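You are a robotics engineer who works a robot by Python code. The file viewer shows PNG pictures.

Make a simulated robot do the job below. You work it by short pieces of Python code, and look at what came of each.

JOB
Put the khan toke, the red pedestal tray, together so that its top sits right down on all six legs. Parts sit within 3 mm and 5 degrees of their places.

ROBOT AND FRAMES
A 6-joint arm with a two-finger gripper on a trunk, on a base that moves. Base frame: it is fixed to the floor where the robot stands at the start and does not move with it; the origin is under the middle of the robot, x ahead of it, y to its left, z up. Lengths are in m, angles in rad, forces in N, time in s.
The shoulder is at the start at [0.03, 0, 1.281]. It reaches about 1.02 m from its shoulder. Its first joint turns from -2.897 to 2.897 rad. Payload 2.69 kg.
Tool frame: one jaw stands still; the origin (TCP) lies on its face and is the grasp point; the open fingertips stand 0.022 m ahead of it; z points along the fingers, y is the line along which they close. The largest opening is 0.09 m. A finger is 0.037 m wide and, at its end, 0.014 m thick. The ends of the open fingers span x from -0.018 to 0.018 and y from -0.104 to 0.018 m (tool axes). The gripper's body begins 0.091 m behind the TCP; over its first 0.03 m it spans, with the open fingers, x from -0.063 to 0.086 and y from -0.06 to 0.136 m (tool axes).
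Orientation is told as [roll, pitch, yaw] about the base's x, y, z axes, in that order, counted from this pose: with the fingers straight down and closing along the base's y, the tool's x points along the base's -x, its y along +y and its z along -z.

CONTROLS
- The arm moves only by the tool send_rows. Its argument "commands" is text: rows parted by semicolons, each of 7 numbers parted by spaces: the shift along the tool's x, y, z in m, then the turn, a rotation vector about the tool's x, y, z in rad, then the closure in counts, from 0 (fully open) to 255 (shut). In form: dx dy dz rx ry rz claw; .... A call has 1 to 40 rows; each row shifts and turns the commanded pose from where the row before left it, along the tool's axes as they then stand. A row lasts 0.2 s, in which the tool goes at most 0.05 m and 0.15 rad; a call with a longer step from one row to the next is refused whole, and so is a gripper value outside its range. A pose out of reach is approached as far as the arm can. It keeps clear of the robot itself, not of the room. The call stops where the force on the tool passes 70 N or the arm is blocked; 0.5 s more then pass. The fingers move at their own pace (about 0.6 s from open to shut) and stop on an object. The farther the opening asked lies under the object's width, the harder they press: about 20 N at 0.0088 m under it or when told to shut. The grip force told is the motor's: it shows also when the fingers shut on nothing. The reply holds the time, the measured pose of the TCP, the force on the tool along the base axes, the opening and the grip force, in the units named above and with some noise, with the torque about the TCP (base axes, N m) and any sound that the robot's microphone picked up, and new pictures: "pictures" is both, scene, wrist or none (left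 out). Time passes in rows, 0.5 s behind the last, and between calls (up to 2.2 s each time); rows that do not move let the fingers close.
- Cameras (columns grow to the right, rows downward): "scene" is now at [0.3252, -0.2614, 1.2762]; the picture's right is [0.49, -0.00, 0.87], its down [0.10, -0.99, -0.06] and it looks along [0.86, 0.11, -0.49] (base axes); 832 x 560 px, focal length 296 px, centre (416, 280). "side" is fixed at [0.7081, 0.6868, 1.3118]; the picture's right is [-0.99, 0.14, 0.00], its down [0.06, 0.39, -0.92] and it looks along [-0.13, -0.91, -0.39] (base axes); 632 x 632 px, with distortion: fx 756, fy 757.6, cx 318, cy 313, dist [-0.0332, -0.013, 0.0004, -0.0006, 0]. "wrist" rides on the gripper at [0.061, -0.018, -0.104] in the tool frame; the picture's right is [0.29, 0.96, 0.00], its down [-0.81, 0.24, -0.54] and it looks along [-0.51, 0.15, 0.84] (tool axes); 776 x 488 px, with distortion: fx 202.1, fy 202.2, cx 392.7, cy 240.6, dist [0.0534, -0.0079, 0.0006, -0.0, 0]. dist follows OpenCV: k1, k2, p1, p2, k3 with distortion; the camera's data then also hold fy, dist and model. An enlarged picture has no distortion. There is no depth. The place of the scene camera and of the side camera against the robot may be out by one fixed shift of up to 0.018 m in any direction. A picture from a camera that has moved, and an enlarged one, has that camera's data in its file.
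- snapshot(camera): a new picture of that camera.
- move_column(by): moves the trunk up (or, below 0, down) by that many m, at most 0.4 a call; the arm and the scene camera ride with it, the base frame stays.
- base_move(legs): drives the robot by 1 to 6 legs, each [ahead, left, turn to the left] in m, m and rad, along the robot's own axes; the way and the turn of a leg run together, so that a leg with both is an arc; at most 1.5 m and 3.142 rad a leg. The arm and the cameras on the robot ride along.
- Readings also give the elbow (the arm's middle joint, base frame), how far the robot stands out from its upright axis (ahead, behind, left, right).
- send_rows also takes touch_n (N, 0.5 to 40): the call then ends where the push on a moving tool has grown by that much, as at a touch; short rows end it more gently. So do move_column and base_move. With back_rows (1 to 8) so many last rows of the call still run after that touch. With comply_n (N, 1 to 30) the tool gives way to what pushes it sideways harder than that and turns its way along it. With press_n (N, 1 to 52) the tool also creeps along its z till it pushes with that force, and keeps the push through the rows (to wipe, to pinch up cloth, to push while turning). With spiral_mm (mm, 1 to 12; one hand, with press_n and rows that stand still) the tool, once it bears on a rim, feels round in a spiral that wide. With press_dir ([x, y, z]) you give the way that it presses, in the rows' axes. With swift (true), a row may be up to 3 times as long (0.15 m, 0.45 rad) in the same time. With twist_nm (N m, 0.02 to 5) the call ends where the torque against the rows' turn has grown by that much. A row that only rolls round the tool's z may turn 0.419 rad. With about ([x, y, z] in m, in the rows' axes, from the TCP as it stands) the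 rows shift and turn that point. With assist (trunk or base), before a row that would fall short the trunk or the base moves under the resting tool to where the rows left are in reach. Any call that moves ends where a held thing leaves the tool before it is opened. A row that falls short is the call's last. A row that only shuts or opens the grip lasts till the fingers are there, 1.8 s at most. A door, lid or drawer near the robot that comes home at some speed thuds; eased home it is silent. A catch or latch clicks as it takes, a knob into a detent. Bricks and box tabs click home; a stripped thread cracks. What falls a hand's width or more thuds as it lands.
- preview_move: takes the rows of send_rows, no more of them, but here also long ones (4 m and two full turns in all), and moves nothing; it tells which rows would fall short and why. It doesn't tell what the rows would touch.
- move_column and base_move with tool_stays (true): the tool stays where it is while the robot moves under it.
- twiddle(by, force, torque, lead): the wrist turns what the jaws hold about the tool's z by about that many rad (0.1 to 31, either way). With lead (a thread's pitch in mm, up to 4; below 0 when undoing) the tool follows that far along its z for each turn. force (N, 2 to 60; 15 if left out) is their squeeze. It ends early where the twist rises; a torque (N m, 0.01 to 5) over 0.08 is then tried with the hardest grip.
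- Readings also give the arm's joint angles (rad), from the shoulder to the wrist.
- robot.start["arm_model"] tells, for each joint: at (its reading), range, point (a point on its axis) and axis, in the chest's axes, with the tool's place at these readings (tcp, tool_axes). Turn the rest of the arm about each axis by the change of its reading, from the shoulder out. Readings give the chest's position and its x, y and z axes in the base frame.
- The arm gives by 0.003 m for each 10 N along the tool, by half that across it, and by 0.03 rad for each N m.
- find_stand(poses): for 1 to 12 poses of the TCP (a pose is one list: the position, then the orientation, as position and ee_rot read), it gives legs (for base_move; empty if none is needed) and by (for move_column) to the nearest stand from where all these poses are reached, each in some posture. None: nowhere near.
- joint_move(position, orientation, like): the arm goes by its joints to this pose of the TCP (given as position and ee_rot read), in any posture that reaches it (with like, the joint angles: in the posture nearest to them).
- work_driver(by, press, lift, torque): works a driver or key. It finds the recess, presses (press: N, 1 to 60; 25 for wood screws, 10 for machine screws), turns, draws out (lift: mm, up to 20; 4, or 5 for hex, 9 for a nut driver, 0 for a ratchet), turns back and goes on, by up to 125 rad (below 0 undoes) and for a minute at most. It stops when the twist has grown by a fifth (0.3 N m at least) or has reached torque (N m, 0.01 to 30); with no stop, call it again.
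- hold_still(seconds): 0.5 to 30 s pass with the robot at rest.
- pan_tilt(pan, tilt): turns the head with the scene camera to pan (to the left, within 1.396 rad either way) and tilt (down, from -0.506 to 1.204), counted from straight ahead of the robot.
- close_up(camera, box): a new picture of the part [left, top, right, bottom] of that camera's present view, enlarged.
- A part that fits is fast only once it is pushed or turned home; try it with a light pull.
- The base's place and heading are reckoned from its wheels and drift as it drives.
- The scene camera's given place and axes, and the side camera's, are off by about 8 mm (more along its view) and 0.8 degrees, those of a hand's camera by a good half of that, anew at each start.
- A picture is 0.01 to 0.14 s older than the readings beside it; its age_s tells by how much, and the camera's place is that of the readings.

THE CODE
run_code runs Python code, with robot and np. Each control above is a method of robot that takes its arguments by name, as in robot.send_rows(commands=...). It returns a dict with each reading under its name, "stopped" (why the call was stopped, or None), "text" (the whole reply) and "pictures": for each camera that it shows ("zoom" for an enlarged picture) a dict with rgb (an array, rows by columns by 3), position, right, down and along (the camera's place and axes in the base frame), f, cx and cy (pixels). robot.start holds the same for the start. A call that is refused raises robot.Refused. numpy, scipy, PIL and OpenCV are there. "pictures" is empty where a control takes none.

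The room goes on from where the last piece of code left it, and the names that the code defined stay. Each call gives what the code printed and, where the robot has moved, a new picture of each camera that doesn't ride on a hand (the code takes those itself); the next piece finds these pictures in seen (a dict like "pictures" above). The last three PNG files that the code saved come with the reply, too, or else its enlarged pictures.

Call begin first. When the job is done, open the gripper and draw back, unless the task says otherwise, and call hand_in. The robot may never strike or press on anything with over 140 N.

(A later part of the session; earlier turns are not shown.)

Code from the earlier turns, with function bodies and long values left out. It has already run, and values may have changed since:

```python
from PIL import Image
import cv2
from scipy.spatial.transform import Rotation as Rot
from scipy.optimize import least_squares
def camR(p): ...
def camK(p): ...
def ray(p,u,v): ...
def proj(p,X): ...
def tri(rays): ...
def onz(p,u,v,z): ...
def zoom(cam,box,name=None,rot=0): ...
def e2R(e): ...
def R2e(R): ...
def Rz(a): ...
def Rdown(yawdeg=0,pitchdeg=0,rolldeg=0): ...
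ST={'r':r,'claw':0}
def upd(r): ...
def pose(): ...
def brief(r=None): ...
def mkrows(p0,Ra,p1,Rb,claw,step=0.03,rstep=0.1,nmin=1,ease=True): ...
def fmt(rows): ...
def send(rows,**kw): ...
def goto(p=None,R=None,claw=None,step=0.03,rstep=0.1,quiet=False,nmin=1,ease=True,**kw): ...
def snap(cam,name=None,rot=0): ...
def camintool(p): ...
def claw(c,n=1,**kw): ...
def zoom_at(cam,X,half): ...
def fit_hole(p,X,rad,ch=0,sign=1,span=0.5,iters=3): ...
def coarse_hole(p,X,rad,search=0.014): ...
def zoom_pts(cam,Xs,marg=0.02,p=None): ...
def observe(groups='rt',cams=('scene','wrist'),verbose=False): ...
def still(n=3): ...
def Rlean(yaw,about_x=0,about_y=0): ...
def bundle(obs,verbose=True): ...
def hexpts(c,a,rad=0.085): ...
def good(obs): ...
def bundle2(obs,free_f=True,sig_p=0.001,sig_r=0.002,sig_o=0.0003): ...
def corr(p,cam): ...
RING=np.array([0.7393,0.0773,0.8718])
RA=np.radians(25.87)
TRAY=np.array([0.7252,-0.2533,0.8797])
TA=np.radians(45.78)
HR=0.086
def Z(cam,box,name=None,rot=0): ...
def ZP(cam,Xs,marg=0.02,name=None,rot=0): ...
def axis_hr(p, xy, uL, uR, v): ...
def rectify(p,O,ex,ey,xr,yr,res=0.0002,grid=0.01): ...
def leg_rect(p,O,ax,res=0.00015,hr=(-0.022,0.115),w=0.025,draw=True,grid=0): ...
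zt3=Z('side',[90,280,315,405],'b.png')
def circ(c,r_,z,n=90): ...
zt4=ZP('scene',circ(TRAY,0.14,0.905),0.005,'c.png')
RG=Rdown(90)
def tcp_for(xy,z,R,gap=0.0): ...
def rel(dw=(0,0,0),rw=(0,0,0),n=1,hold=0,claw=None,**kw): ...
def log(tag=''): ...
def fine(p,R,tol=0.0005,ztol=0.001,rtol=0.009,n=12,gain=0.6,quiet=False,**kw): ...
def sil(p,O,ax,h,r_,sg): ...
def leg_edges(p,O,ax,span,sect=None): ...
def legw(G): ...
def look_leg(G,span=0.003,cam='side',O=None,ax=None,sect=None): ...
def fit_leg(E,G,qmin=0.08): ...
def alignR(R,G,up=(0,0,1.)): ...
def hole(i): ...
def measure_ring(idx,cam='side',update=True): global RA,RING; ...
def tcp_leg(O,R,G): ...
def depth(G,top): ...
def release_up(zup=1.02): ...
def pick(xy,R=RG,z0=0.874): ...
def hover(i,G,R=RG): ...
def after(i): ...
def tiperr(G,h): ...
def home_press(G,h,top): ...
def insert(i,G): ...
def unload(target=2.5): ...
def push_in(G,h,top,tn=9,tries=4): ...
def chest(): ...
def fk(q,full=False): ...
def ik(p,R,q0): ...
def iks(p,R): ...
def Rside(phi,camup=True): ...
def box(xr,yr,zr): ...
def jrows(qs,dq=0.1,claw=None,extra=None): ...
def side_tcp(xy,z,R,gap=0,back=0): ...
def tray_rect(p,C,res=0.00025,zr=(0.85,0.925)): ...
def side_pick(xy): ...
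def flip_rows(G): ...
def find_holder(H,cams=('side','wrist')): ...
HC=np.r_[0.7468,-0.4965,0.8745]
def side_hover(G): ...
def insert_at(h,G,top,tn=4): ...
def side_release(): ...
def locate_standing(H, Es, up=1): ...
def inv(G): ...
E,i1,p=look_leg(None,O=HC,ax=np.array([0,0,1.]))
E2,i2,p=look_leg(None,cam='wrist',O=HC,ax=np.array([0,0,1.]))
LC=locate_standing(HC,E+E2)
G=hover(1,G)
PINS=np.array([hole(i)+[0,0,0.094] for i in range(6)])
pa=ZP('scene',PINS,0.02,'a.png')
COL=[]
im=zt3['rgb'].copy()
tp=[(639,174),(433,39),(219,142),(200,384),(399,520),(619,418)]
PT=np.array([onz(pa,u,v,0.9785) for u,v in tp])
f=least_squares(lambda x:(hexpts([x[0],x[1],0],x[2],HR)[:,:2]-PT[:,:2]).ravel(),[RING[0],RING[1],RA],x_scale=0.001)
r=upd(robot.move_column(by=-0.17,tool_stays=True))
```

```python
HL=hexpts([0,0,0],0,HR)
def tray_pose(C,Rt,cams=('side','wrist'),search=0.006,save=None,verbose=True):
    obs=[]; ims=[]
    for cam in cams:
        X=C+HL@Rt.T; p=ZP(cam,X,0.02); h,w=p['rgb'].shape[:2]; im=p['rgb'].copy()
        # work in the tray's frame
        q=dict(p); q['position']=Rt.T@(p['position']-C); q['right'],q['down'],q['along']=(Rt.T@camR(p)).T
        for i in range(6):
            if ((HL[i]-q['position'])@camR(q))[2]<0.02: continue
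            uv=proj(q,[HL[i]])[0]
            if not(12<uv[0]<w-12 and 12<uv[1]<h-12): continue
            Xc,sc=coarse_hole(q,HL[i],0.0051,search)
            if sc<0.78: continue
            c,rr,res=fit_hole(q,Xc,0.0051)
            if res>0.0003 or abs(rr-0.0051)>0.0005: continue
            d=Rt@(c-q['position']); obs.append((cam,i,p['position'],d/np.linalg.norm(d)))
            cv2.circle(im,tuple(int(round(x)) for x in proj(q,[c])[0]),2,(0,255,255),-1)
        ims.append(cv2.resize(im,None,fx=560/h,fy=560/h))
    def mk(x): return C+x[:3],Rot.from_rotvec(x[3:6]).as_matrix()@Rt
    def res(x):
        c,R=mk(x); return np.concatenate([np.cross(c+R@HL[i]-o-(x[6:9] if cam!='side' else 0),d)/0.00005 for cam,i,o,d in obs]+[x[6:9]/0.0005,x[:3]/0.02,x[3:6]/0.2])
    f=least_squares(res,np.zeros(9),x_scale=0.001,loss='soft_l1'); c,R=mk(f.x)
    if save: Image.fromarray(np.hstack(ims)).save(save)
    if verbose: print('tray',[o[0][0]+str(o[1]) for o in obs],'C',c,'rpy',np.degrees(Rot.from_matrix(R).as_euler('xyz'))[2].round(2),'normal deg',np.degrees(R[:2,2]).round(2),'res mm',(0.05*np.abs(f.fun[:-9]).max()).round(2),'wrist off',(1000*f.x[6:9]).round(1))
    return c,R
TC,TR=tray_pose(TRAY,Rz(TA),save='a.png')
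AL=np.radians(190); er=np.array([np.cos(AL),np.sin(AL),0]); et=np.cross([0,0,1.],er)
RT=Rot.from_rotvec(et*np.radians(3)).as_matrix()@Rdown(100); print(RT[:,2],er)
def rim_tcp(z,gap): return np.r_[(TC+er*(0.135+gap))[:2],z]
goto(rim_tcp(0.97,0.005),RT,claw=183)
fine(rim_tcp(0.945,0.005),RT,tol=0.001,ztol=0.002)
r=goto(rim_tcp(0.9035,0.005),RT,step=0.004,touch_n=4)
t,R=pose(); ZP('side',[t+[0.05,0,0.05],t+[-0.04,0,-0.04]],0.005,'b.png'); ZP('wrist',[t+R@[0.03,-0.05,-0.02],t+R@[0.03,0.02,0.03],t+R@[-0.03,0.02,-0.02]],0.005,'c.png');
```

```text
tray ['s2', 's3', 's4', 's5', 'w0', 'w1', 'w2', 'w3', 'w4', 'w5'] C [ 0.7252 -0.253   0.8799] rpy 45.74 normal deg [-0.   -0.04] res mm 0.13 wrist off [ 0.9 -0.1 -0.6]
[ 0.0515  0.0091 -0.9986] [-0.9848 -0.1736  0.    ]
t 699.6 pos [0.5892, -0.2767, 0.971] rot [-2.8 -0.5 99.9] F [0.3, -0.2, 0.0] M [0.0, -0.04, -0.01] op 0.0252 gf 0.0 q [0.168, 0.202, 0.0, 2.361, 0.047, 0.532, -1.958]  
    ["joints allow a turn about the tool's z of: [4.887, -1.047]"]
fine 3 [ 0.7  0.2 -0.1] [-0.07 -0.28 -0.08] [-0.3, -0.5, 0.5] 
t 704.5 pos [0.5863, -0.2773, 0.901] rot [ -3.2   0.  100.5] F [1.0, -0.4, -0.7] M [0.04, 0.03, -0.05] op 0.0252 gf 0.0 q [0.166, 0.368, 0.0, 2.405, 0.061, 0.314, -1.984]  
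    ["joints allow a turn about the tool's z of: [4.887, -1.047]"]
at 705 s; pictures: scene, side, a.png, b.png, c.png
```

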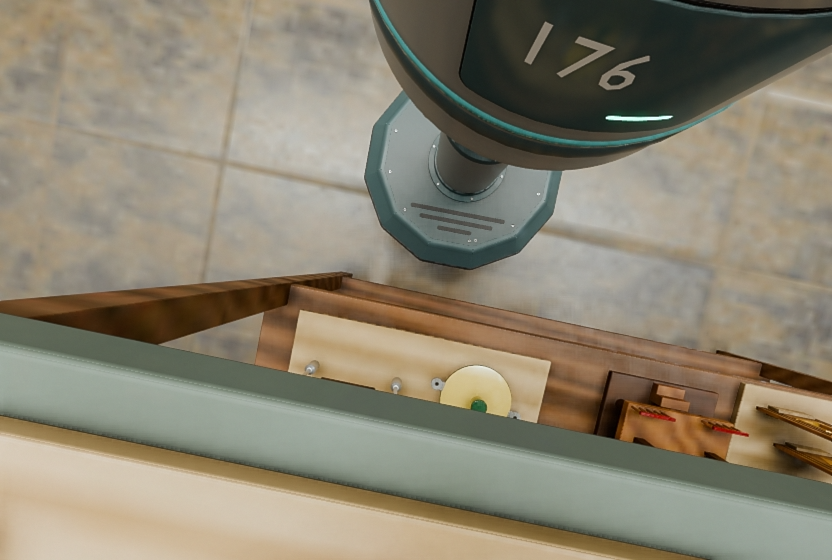

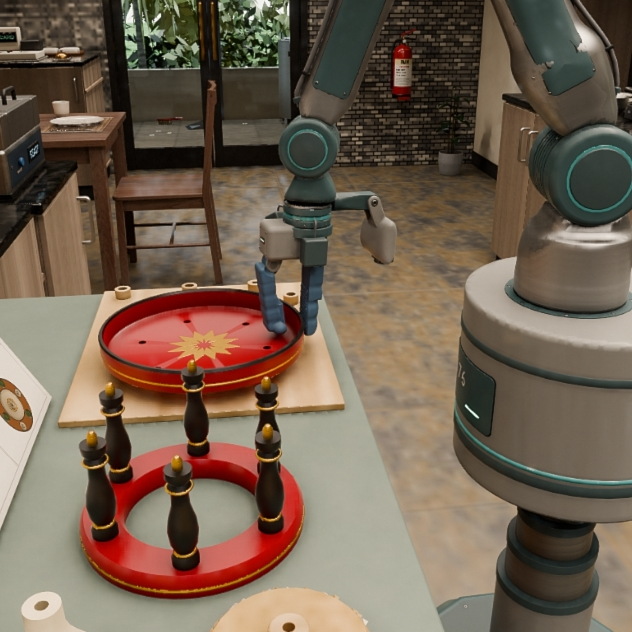

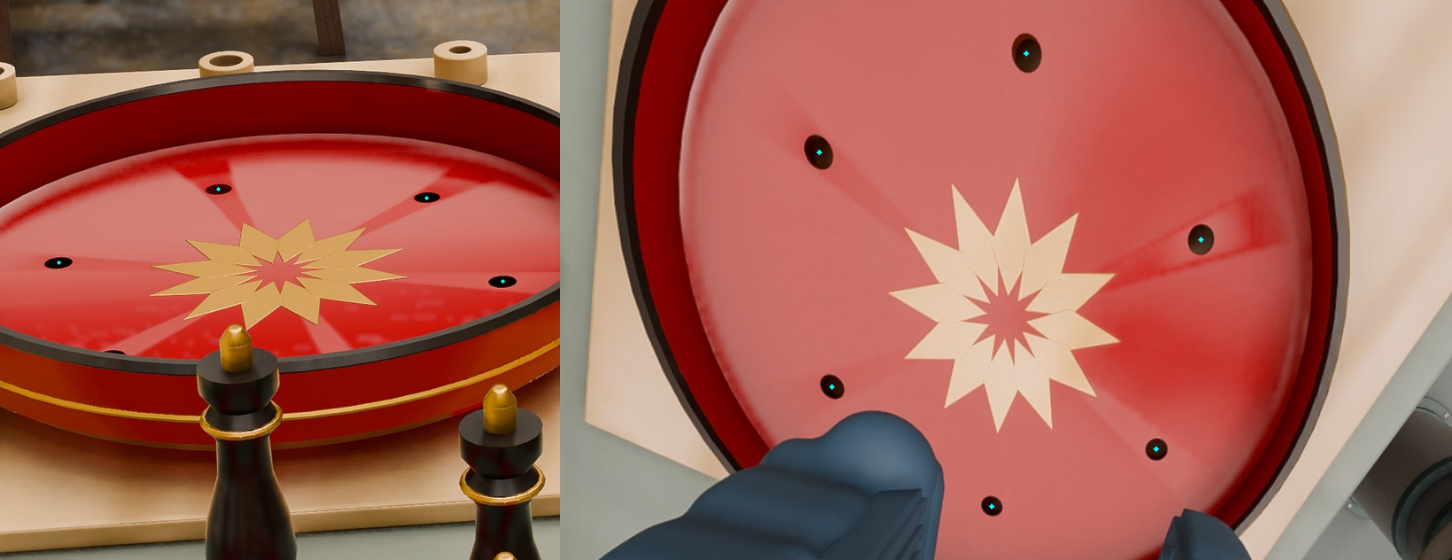

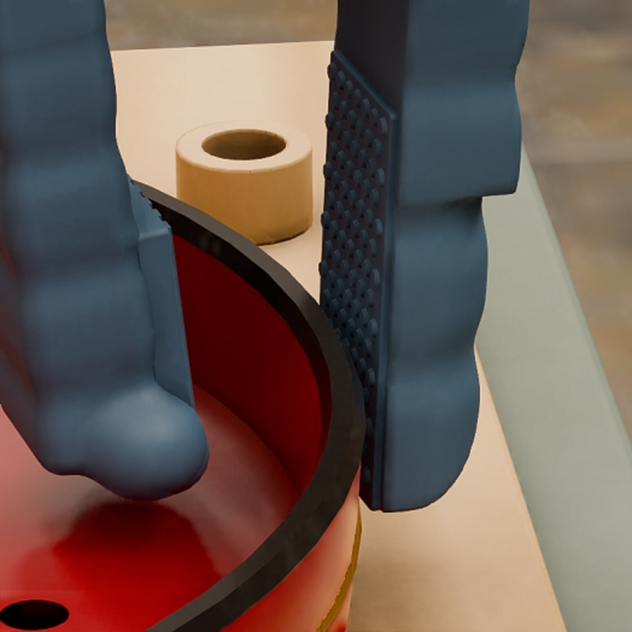

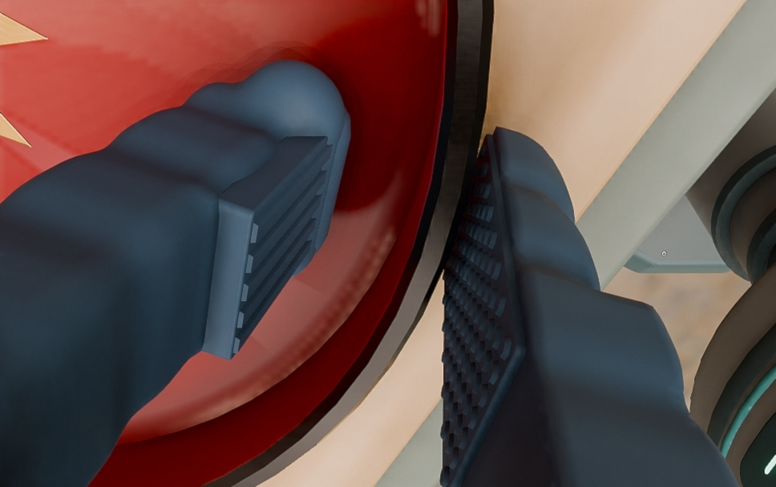

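```python
fine(rim_tcp(0.9045,0.0004),RT,tol=0.0007,ztol=0.0007)
r0=upd(robot.hold_still(seconds=2)); F0=np.array(r0.get('mean force',r0['wrist_force'])); print(F0,r0['moment'])
for c in (205,220,230,240,255): r=claw(c); print(c,r['opening'],r['finger_force'],r['wrist_force'],r['moment'])
r=upd(robot.hold_still(seconds=1)); brief()
TC1,TR1=tray_pose(TC,TR)
for k in range(3):
    r=rel([0,0,0.004],n=4,hold=3); print(r['position'],np.degrees(r['ee_rot']).round(1),r['mean force'],r['moment'],r['opening'],r['finger_force'],r['stopped'])
t,R=pose()
TC1,TR1=tray_pose(TC1+[0,0,0.006],TR1,search=0.015,save='a.png')
ZP('side',np.vstack([circ(TRAY,0.15,0.86),circ(TRAY,0.17,0.93)]),0.005,'b.png');
```

```text
fine 4 [ 0.4 -0.2 -0.3] [-0.06  0.01  0.1 ] [-0.6, 0.5, 0.6] 
[-0.11  0.04 -0.03] [0.01, -0.01, 0.02]
205 0.017 0.1 [-0.1, 0.7, 0.0] [-0.05, -0.02, -0.01]
220 0.0123 0.0 [-0.3, -0.2, -1.1] [0.03, -0.02, 0.02]
230 0.0093 0.7 [-0.3, 0.0, 0.4] [0.0, -0.01, 0.01]
240 0.0081 10.6 [-0.9, 2.2, 0.7] [-0.06, 0.18, 0.19]
255 0.0081 10.9 [-1.1, 1.8, 0.2] [-0.01, 0.18, 0.16]
t 717.4 pos [0.592, -0.277, 0.9052] rot [-2.6  0.2 99.9] F [-0.2, -0.2, 0.0] M [0.01, 0.23, 0.1] op 0.0081 gf 10.5 q [0.159, 0.372, 0.0, 2.386, 0.035, 0.339, -1.943]  
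    ['mean force: [-0.45, 1.27, 0.48]']
tray ['s2', 's3', 's4', 's5', 'w3'] C [ 0.7285 -0.2598  0.8795] rpy 42.88 normal deg [-0.01  0.  ] res mm 0.04 wrist off [-0.   0.7  0. ]
[0.593, -0.2768, 0.9087] [-2.6  0.1 99.9] [0.15, 0.28, -2.66] [0.02, 0.22, 0.06] 0.0081 11.1 None
[0.591, -0.2759, 0.9127] [-2.6  0.1 99.8] [0.8, 0.41, -2.18] [0.02, 0.22, 0.04] 0.0085 12.1 None
[0.591, -0.277, 0.9156] [-2.6  0.1 99.8] [0.71, 0.21, -2.46] [0.04, 0.25, 0.07] 0.0089 12.4 None
tray ['w0', 'w3'] C [ 0.7266 -0.2603  0.8824] rpy 42.45 normal deg [1.11 1.03] res mm 0.0 wrist off [0. 0. 0.]
at 722 s; pictures: scene, side, a.png, b.png
```

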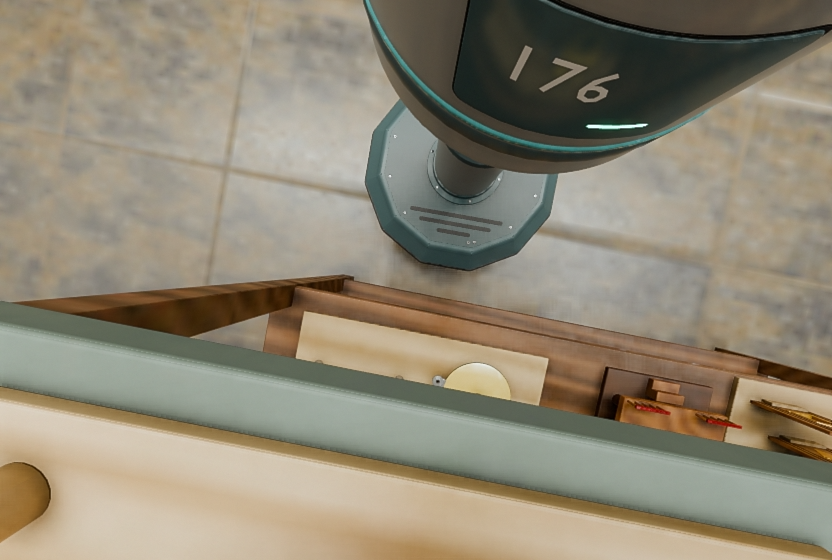

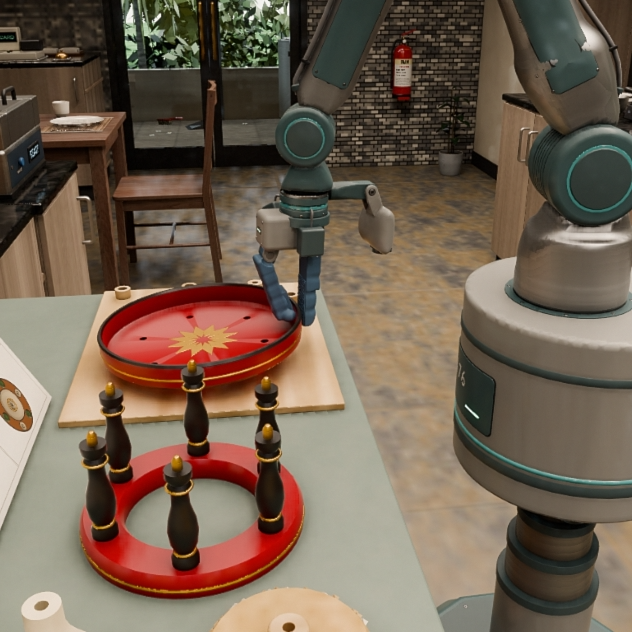

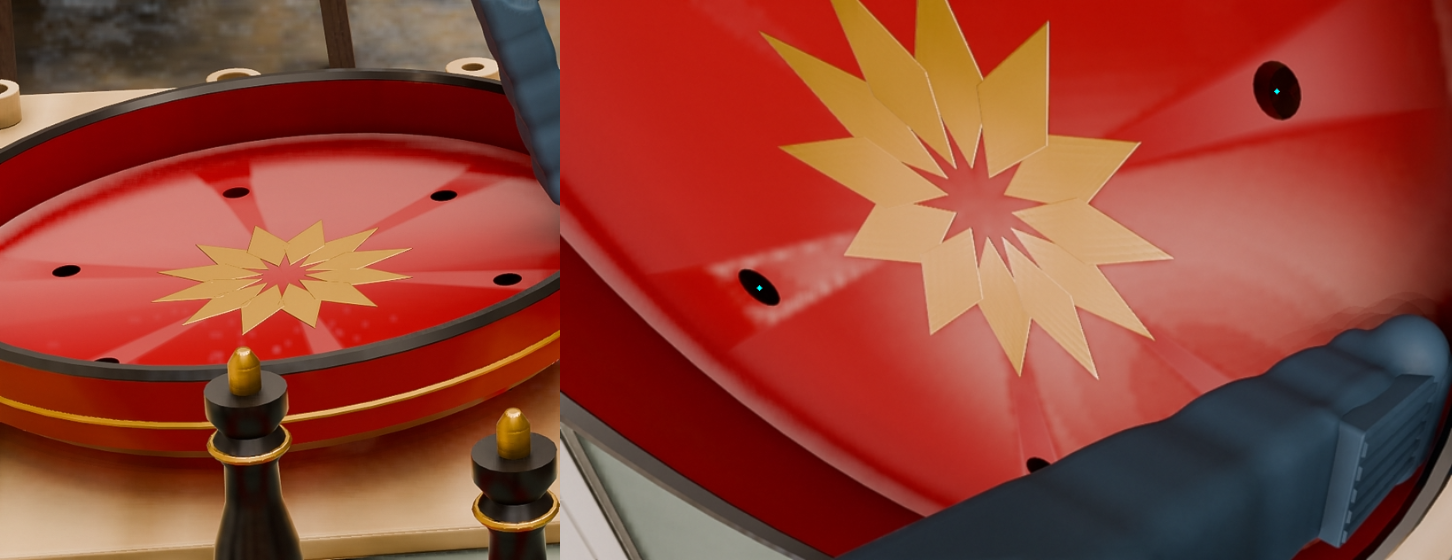

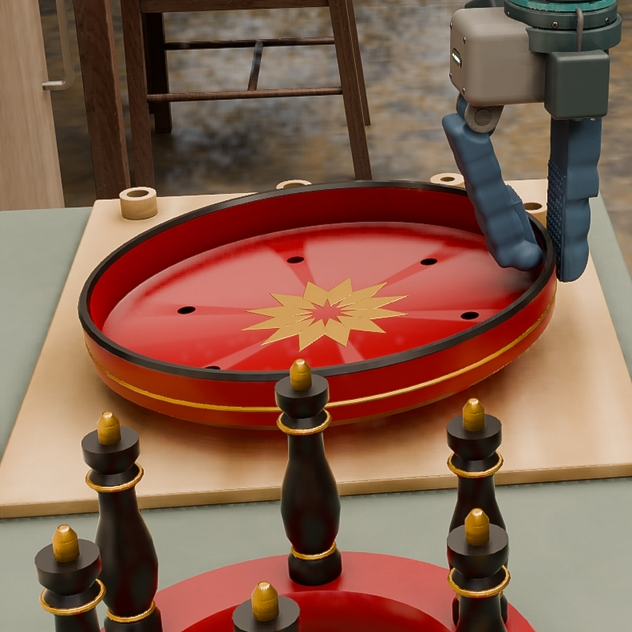

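```python
t,R=pose()
r=rel([0,0,-0.011],n=11,hold=2); print(r['position'],r['mean force'],r['moment'],r['opening'],r['finger_force'])
claw(215); claw(190)
t,R=pose(); rel(R[:,1]*0.004,n=2)
t,R=pose(); r=goto(t+[0,0,0.06],R,step=0.006,touch_n=4)
goto([0.66,-0.25,1.10],Rdown(100),quiet=True)
r=upd(robot.move_column(by=-0.14,tool_stays=True)); brief(); print(r['chest position'],r['trunk travel left (down, up)'],r['robot x, y, heading'])
goto([0.67,-0.25,1.06],Rdown(100))
TC,TR=tray_pose(np.array([0.7285,-0.2598,0.8795]),Rz(np.radians(42.9)),save='a.png')
```

```text
[0.5899, -0.2768, 0.9047] [0.85, 0.1, -2.29] [-0.08, 0.17, 0.0] 0.008 11.2
t 729.8 pos [0.5879, -0.2752, 0.9663] rot [-3.   0.2 99.8] F [0.0, 0.2, 0.5] M [0.0, 0.02, -0.01] op 0.0229 gf 0.1 q [0.161, 0.206, 0.0, 2.374, 0.024, 0.51, -1.927]  
    ["joints allow a turn about the tool's z of: [4.887, -1.047]"]
t 734.9 pos [0.659, -0.253, 1.1001] rot [ -0.1   0.1 100.1] F [0.5, -0.9, 0.4] M [-0.01, 0.02, -0.01] op 0.0229 gf 0.1 q [0.075, 0.052, 0.0, 1.717, 0.0, 1.368, -1.827]  
[0.1937, -0.2174, 0.9712] [-0.04, 0.5] [0.1919, -0.2193, -0.004]
t 735.7 pos [0.67, -0.2511, 1.0586] rot [  0.    0.1 100.1] F [-0.6, 0.1, 0.4] M [-0.02, -0.02, -0.01] op 0.0229 gf 0.0 q [0.068, 0.094, 0.0, 1.777, 0.0, 1.269, -1.82]  
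    ["joints allow a turn about the tool's z of: [4.712, -1.047]"]
tray ['s2', 's3', 's4', 's5', 'w2', 'w3', 'w4', 'w5'] C [ 0.7277 -0.2606  0.8798] rpy 42.09 normal deg [-0.02 -0.02] res mm 0.1 wrist off [ 0.1 -1.  -0.2]
at 736 s; pictures: scene, side, a.png
```

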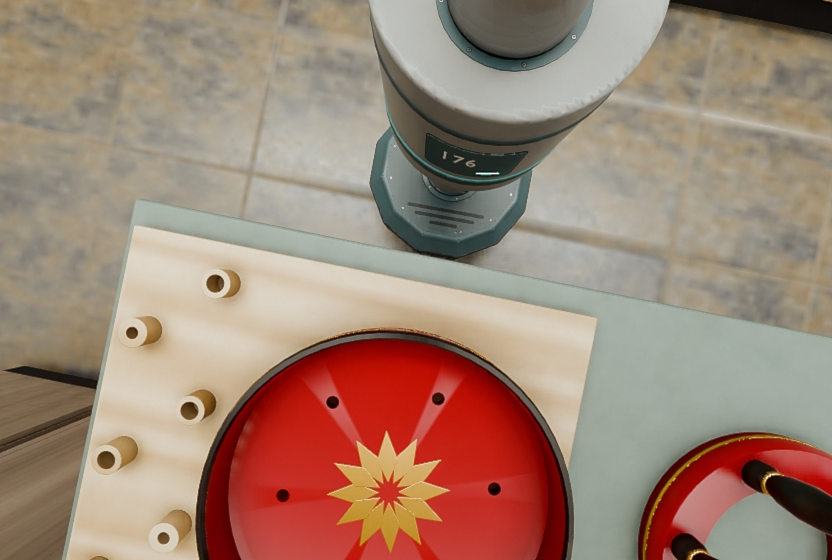

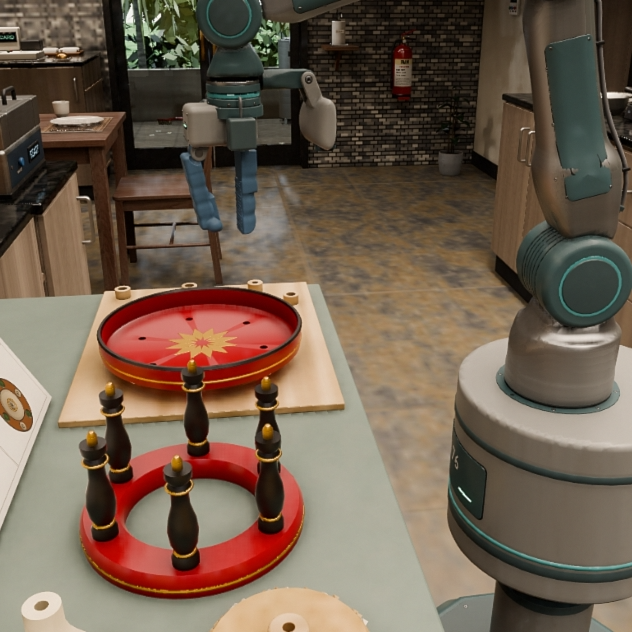

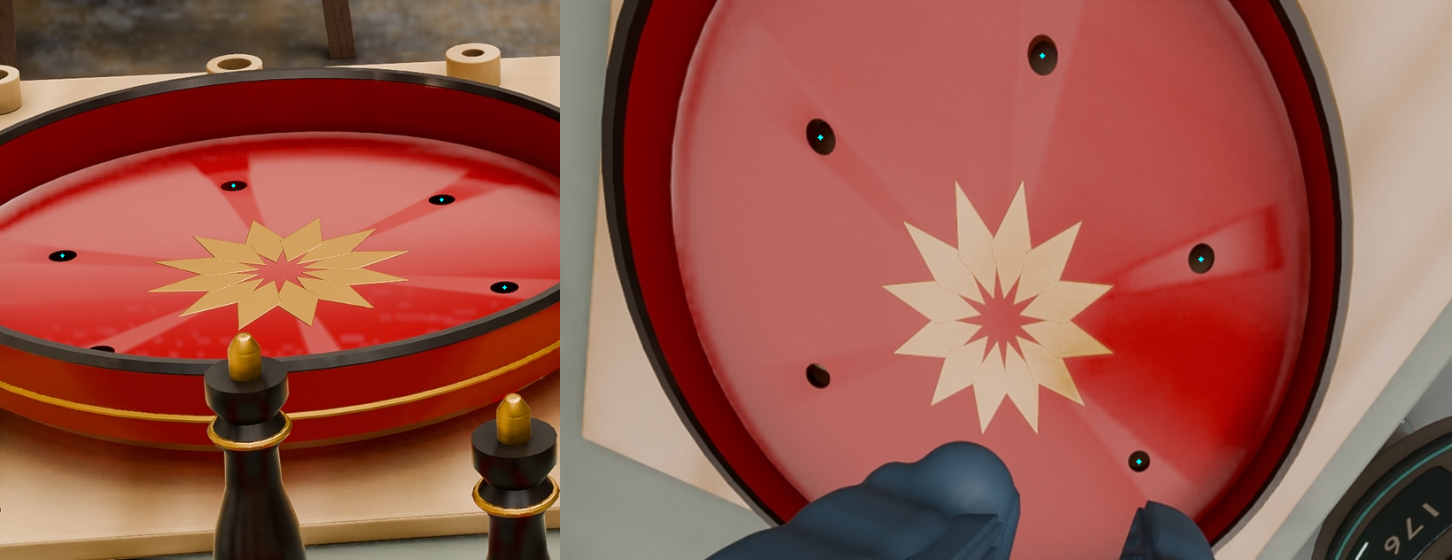

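```python
AL=np.radians(189.4); er=np.array([np.cos(AL),np.sin(AL),0]); et=np.cross([0,0,1.],er)
TH=18.5; RT=Rot.from_rotvec(et*np.radians(TH)).as_matrix()@Rdown(np.degrees(AL)-90); print(RT[:,2])
def rim_tcp(r_,z): return np.r_[(TC+er*r_)[:2],z]
print(ik(rim_tcp(0.1386,0.896),RT,ST['r']['joint angles']))
goto(rim_tcp(0.147,0.97),RT,claw=172)
fine(rim_tcp(0.147,0.945),RT,tol=0.001,ztol=0.002)
r=goto(rim_tcp(0.147,0.897),RT,step=0.004,touch_n=4); assert not r['stopped']
r=goto(rim_tcp(0.141,0.896),RT,step=0.001,touch_n=2.5,ease=False)
t,R=pose(); ZP('side',[t+[0.05,0,0.05],t+[-0.04,0,-0.04]],0.005,'b.png'); ZP('wrist',[t+R@[0.03,-0.05,-0.02],t+R@[0.03,0.02,0.03],t+R@[-0.03,0.02,-0.02]],0.005,'c.png');
print(np.linalg.norm((t-TC)[:2]))
```

```text
[ 0.313   0.0518 -0.9483]
(array([ 0.2629, -0.0242,  0.    ,  2.4501,  0.3216,  0.4402, -2.2751]), np.float64(6.72244546351001e-10))
t 737.8 pos [0.5836, -0.2816, 0.9707] rot [-18.5  -0.3  99.4] F [0.0, 0.5, -1.0] M [0.04, 0.01, -0.01] op 0.0286 gf 0.0 q [0.26, -0.182, 0.0, 2.358, 0.218, 0.682, -2.15]  
    ["joints allow a turn about the tool's z of: [5.061, -0.873]"]
fine 2 [-0.   0.3 -0.3] [-0.2   0.14  0.01] [-0.3, -0.2, -0.9] 
t 742.1 pos [0.5833, -0.2866, 0.8978] rot [-18.3   0.2  99.4] F [-0.4, -0.3, 0.0] M [-0.02, -0.01, 0.01] op 0.0286 gf 0.0 q [0.265, -0.051, 0.0, 2.47, 0.307, 0.445, -2.267]  
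    ["joints allow a turn about the tool's z of: [5.236, -0.698]"]
t 743.9 pos [0.5875, -0.2819, 0.8954] rot [-18.8  -0.3  99.5] F [-0.6, -0.2, -0.6] M [-0.02, 0.02, 0.02] op 0.0286 gf 0.0 q [0.257, -0.037, 0.0, 2.464, 0.333, 0.436, -2.281]  
    ["joints allow a turn about the tool's z of: [5.236, -0.698]"]
0.1418540016856297
at 744 s; pictures: scene, side, b.png, c.png
```

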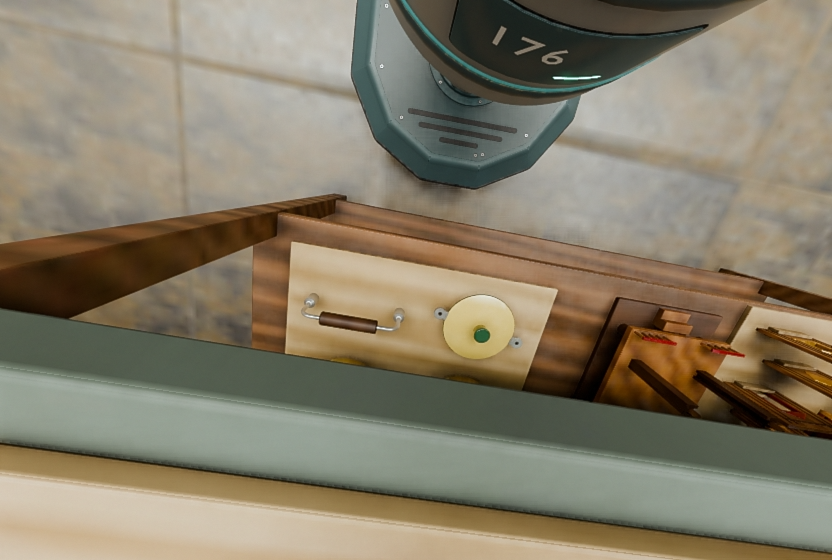

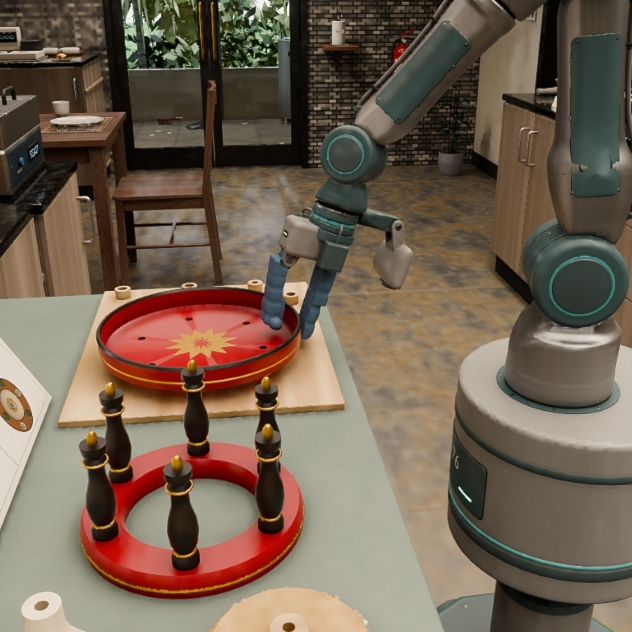

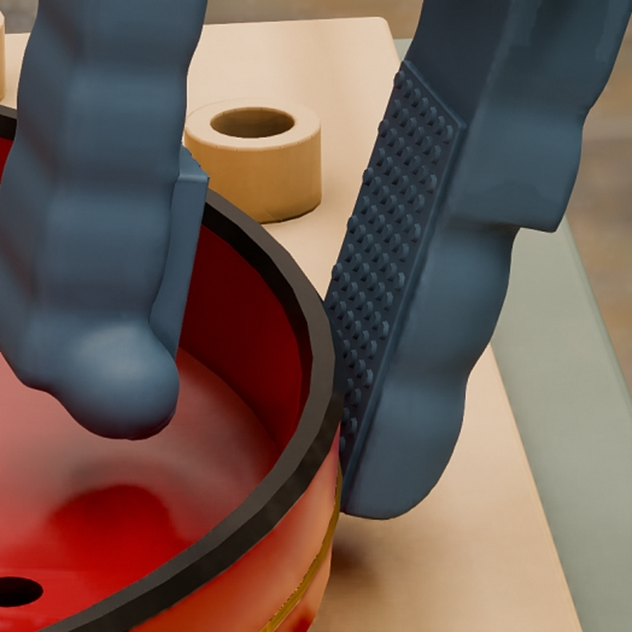

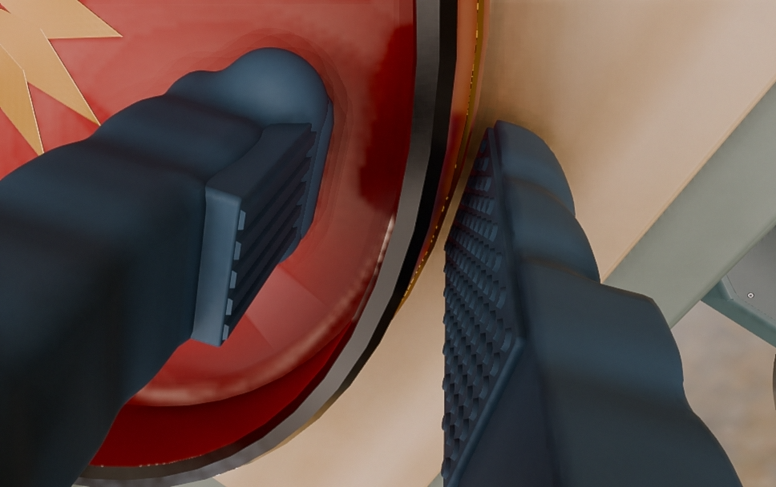

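```python
fine(rim_tcp(0.1392,0.896),RT,tol=0.0007,ztol=0.0007)
TC1,TR1=tray_pose(TC,TR)
for c in (195,210,220): r=claw(c); print(c,r['opening'],r['finger_force'],r['wrist_force'],r['moment'])
r=claw(255); print(255,r['opening'],r['finger_force'],r['wrist_force'],r['moment'])
r=upd(robot.hold_still(seconds=1)); brief()
TC1,TR1=tray_pose(TC,TR,search=0.01,save='a.png')
t,R=pose(); ZP('wrist',[t+R@[0.03,-0.05,-0.02],t+R@[0.03,0.02,0.03],t+R@[-0.03,0.02,-0.02]],0.005,'c.png');
```

```text
fine 2 [0.6 0.1 0.5] [-0.14 -0.2   0.12] [-0.9, -1.0, -0.6] 
tray ['s2', 's3', 's4', 's5', 'w0', 'w3', 'w5'] C [ 0.7305 -0.2602  0.8798] rpy 41.73 normal deg [ 0.02 -0.03] res mm 0.1 wrist off [-0.9  0.  -0.6]
195 0.0209 0.0 [-0.7, -1.0, 0.8] [-0.02, 0.02, -0.02]
210 0.0161 0.0 [0.4, 1.3, 1.1] [0.02, 0.01, 0.03]
220 0.0118 0.5 [-1.1, 0.6, 0.1] [0.0, 0.01, 0.05]
255 0.0103 18.0 [-0.2, -0.2, -0.4] [-0.11, 0.34, -0.01]
t 749.2 pos [0.591, -0.2832, 0.8961] rot [-17.9   0.   99.5] F [0.2, -0.6, 0.7] M [-0.1, 0.29, -0.02] op 0.0103 gf 18.2 q [0.251, -0.03, 0.0, 2.45, 0.295, 0.45, -2.241]  
    ['mean force: [-0.27, 0.08, 0.28]']
tray ['s2', 's3', 's4', 's5', 'w0', 'w3', 'w5'] C [ 0.7306 -0.2654  0.8796] rpy 39.52 normal deg [ 0.   -0.02] res mm 0.05 wrist off [0.2 0.2 0.3]
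at 749 s; pictures: scene, side, a.png, c.png
```

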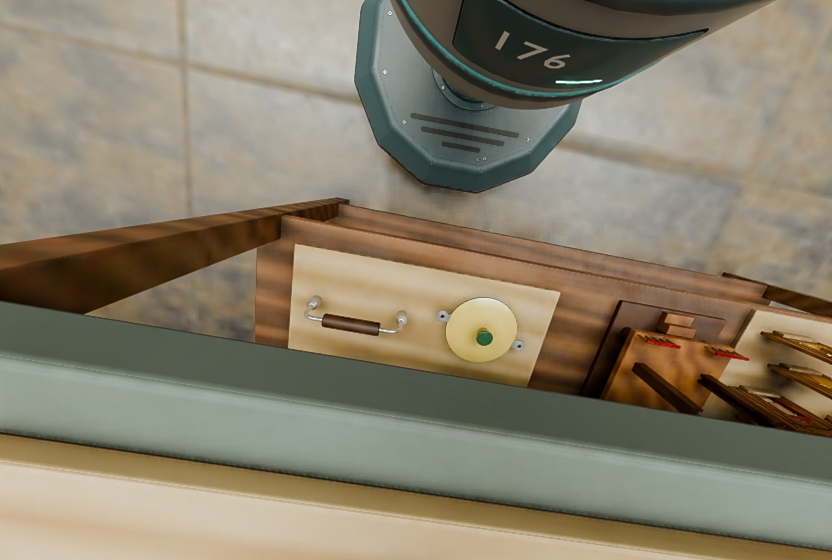

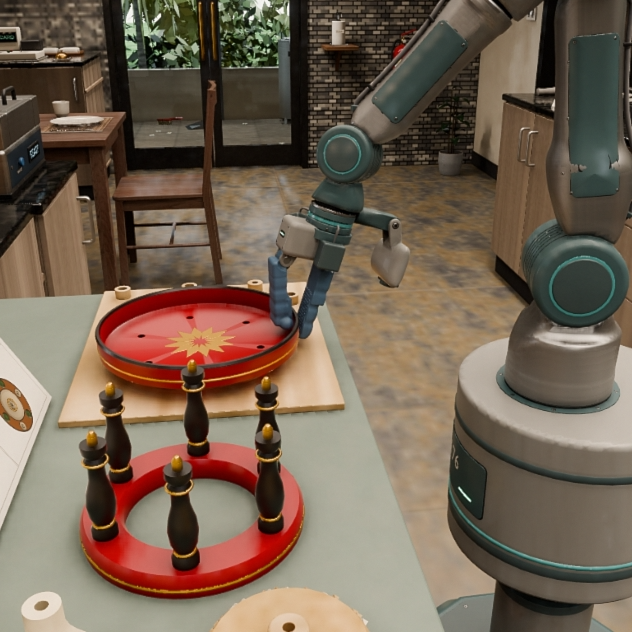

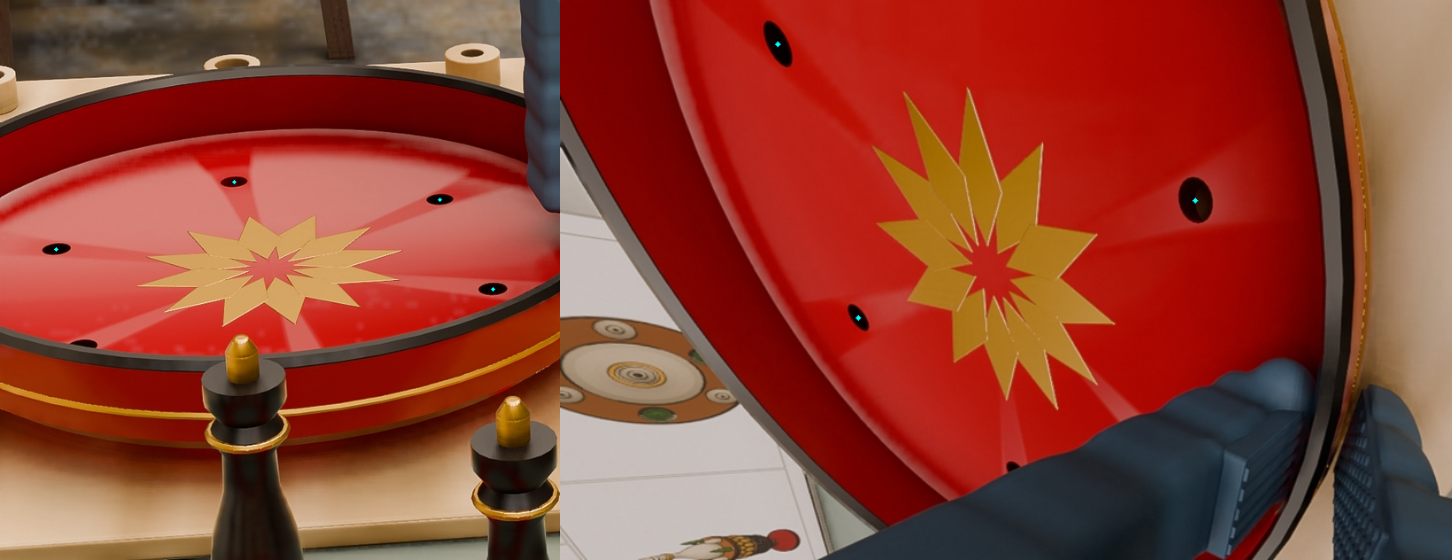

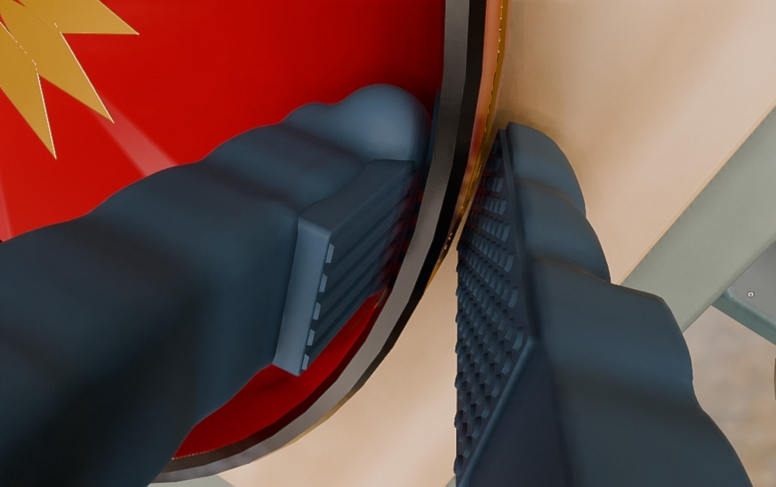

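```python
def tray_in_tool(C,R_): t,R=pose(); return R.T@(C-t),R.T@R_
def tray_pred(GT): t,R=pose(); return t+R@GT[0],R@GT[1]
GT=tray_in_tool(TC1,TR1); print(GT[0])
for k in range(4):
    r=rel([0,0,0.004],n=4,hold=4); print(r['position'],np.degrees(r['ee_rot']).round(1),r['mean force'],r['moment'],r['opening'],r['finger_force'],r['stopped'])
    TC1,TR1=tray_pose(TC1+[0,0,0.003],TR1,search=0.01,save='a.png')
ZP('side',np.vstack([circ(TRAY,0.15,0.86),circ(TRAY,0.17,0.93)]),0.005,'b.png');
```

```text
[ 0.0056 -0.1287  0.059 ]
[0.5908, -0.2838, 0.8997] [-17.8  -0.1  99.4] [-0.15, -0.36, -3.05] [0.0, 0.31, -0.06] 0.0108 19.0 None
tray ['s2', 's3', 's4', 's5', 'w0', 'w3', 'w5'] C [ 0.7303 -0.2656  0.8813] rpy 39.47 normal deg [1.23 0.03] res mm 0.06 wrist off [-0.3 -0.   0.1]
[0.591, -0.2823, 0.9041] [-17.8  -0.1  99.4] [0.28, -0.01, -2.62] [-0.01, 0.33, -0.07] 0.0114 19.4 None
tray ['s2', 's3', 's4', 's5', 'w0', 'w3', 'w5'] C [ 0.7303 -0.2656  0.8828] rpy 39.59 normal deg [2.33 0.17] res mm 0.04 wrist off [0.  0.2 0.2]
[0.5905, -0.2839, 0.9089] [-17.8  -0.1  99.5] [0.29, -0.14, -3.13] [0.04, 0.33, 0.0] 0.0115 19.9 None
tray ['s2', 's3', 's4', 's5', 'w0', 'w3', 'w5'] C [ 0.73   -0.2652  0.8848] rpy 39.62 normal deg [3.48 0.32] res mm 0.1 wrist off [-0.3  0.2 -0.4]
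[0.5913, -0.284, 0.9129] [-17.8  -0.2  99.5] [-0.1, 0.45, -3.21] [0.01, 0.39, 0.05] 0.0115 19.7 None
tray ['s2', 's3', 's4', 's5', 'w3', 'w5'] C [ 0.7301 -0.2655  0.8862] rpy 39.83 normal deg [4.44 0.46] res mm 0.04 wrist off [-0.  -0.7 -0.2]
at 756 s; pictures: scene, side, a.png, b.png
```

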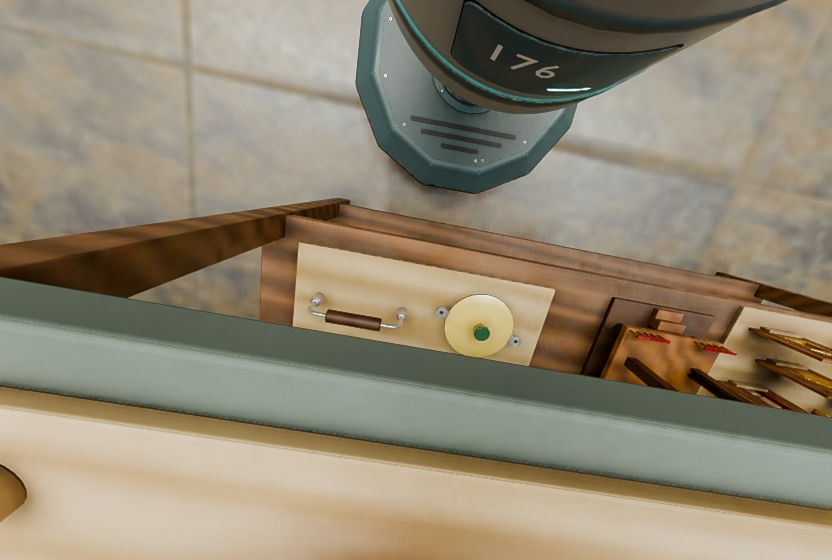

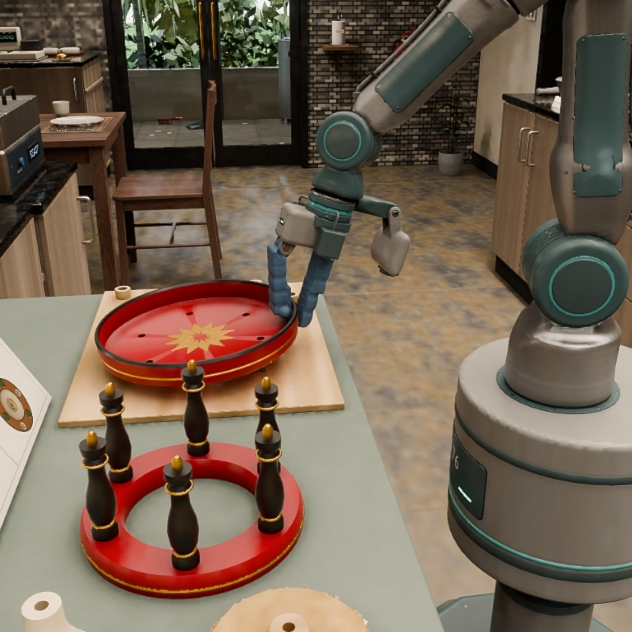

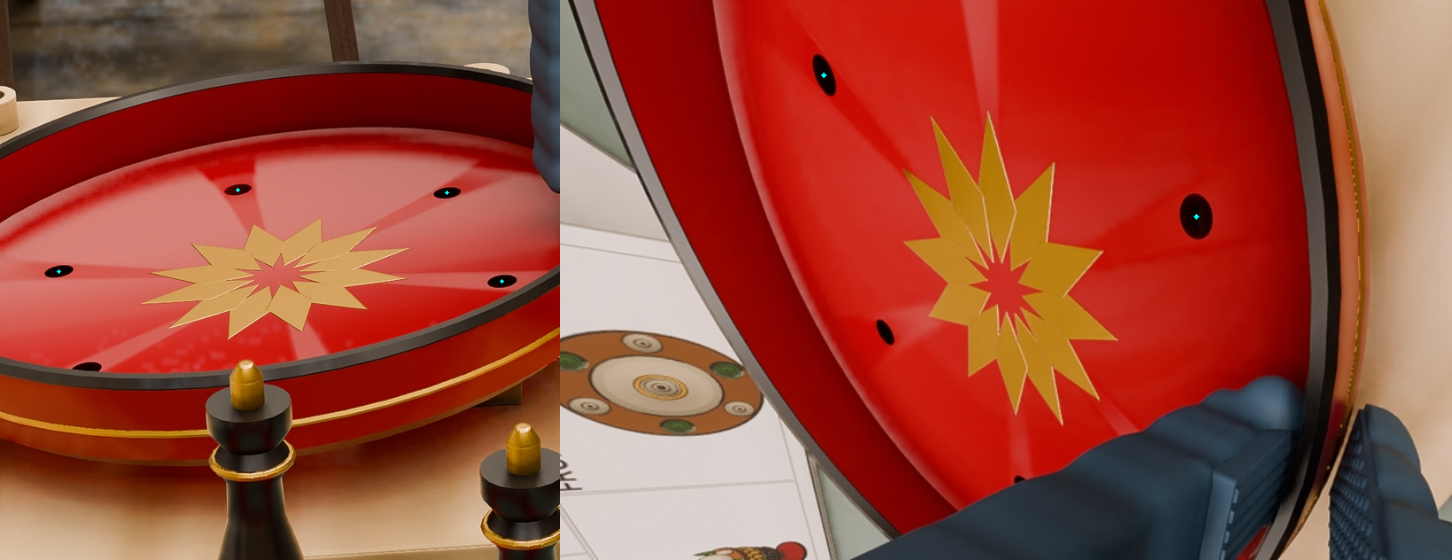

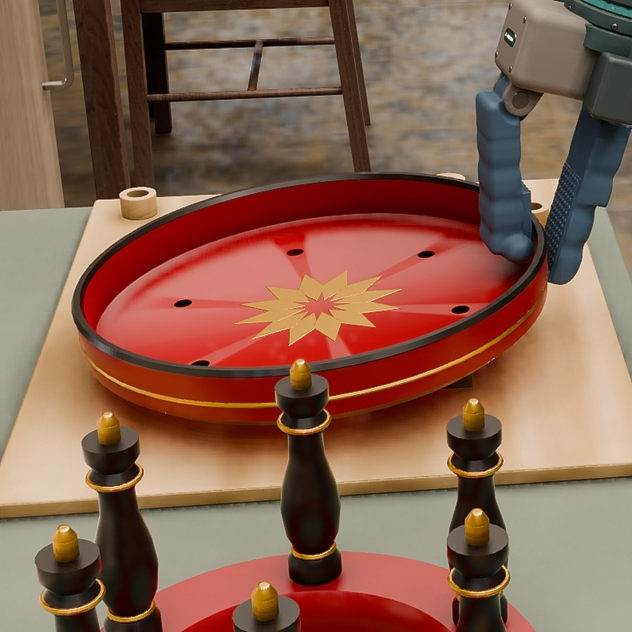

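```python
FN=np.radians(150)
def wall_in_tool(GT):
    n=np.array([np.cos(FN),np.sin(FN),0]); out={}
    for nm,r_,z in (('in top',0.129,0.029),('out top',0.1355,0.029),('out 881',0.135,0.001),('out bottom',0.135,-0.008)):
        q=GT[0]+GT[1]@(n*r_+[0,0,z]); out[nm]=(1000*q).round(1)
    up=GT[1][:,2]; print(out,'wall angle',np.degrees(np.arctan2(-up[1],-up[2])).round(1),'roll',np.degrees(np.arcsin(up[0])).round(2))
wall_in_tool(GT); wall_in_tool(tray_in_tool(TC1,TR1))
r=upd(robot.hold_still(seconds=3)); brief()
Ms=[still(2)['moment'] for i in range(8)]; print(np.mean(Ms,0))
TC1,TR1=tray_pose(TC1,TR1); wall_in_tool(tray_in_tool(TC1,TR1))
t,R=pose(); ZP('side',[t+[0.03,0,0.03],t+[-0.02,0,-0.03]],0.005,'b.png'); ZP('wrist',[t+R@[0.02,-0.025,-0.02],t+R@[0.02,0.01,0.025],t+R@[-0.02,0.0,-0.02]],0.003,'c.png');
```

```text
{'in top': array([  5.6, -14.9,  -8.3]), 'out top': array([  5.6,  -8.7, -10.3]), 'out 881': array([ 5.6, -0.6, 16.4]), 'out bottom': array([ 5.6,  2.2, 25. ])} wall angle 17.9 roll 0.02
{'in top': array([  5.4, -16.7,  -7.5]), 'out top': array([  5.4, -10.7, -10. ]), 'out 881': array([ 5.4, -0.6, 16.1]), 'out bottom': array([ 5.4,  2.9, 24.5])} wall angle 22.3 roll 0.05
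t 759.0 pos [0.5913, -0.284, 0.9129] rot [-17.8  -0.1  99.5] F [-0.1, 0.1, -2.6] M [0.04, 0.36, 0.06] op 0.0115 gf 19.9 q [0.257, -0.061, 0.0, 2.426, 0.269, 0.508, -2.217]  
    ['mean force: [-0.12, 0.17, -3.13]']
[0.0113 0.3588 0.0438]
tray ['s2', 's3', 's4', 's5', 'w3', 'w5'] C [ 0.7301 -0.2654  0.8863] rpy 39.81 normal deg [4.46 0.45] res mm 0.04 wrist off [-0.  -0.5 -0.2]
{'in top': array([  5.3, -16.8,  -7.6]), 'out top': array([  5.3, -10.7, -10.1]), 'out 881': array([ 5.2, -0.6, 16. ]), 'out bottom': array([ 5.2,  2.8, 24.3])} wall angle 22.3 roll 0.18
at 763 s; pictures: scene, side, b.png, c.png
```

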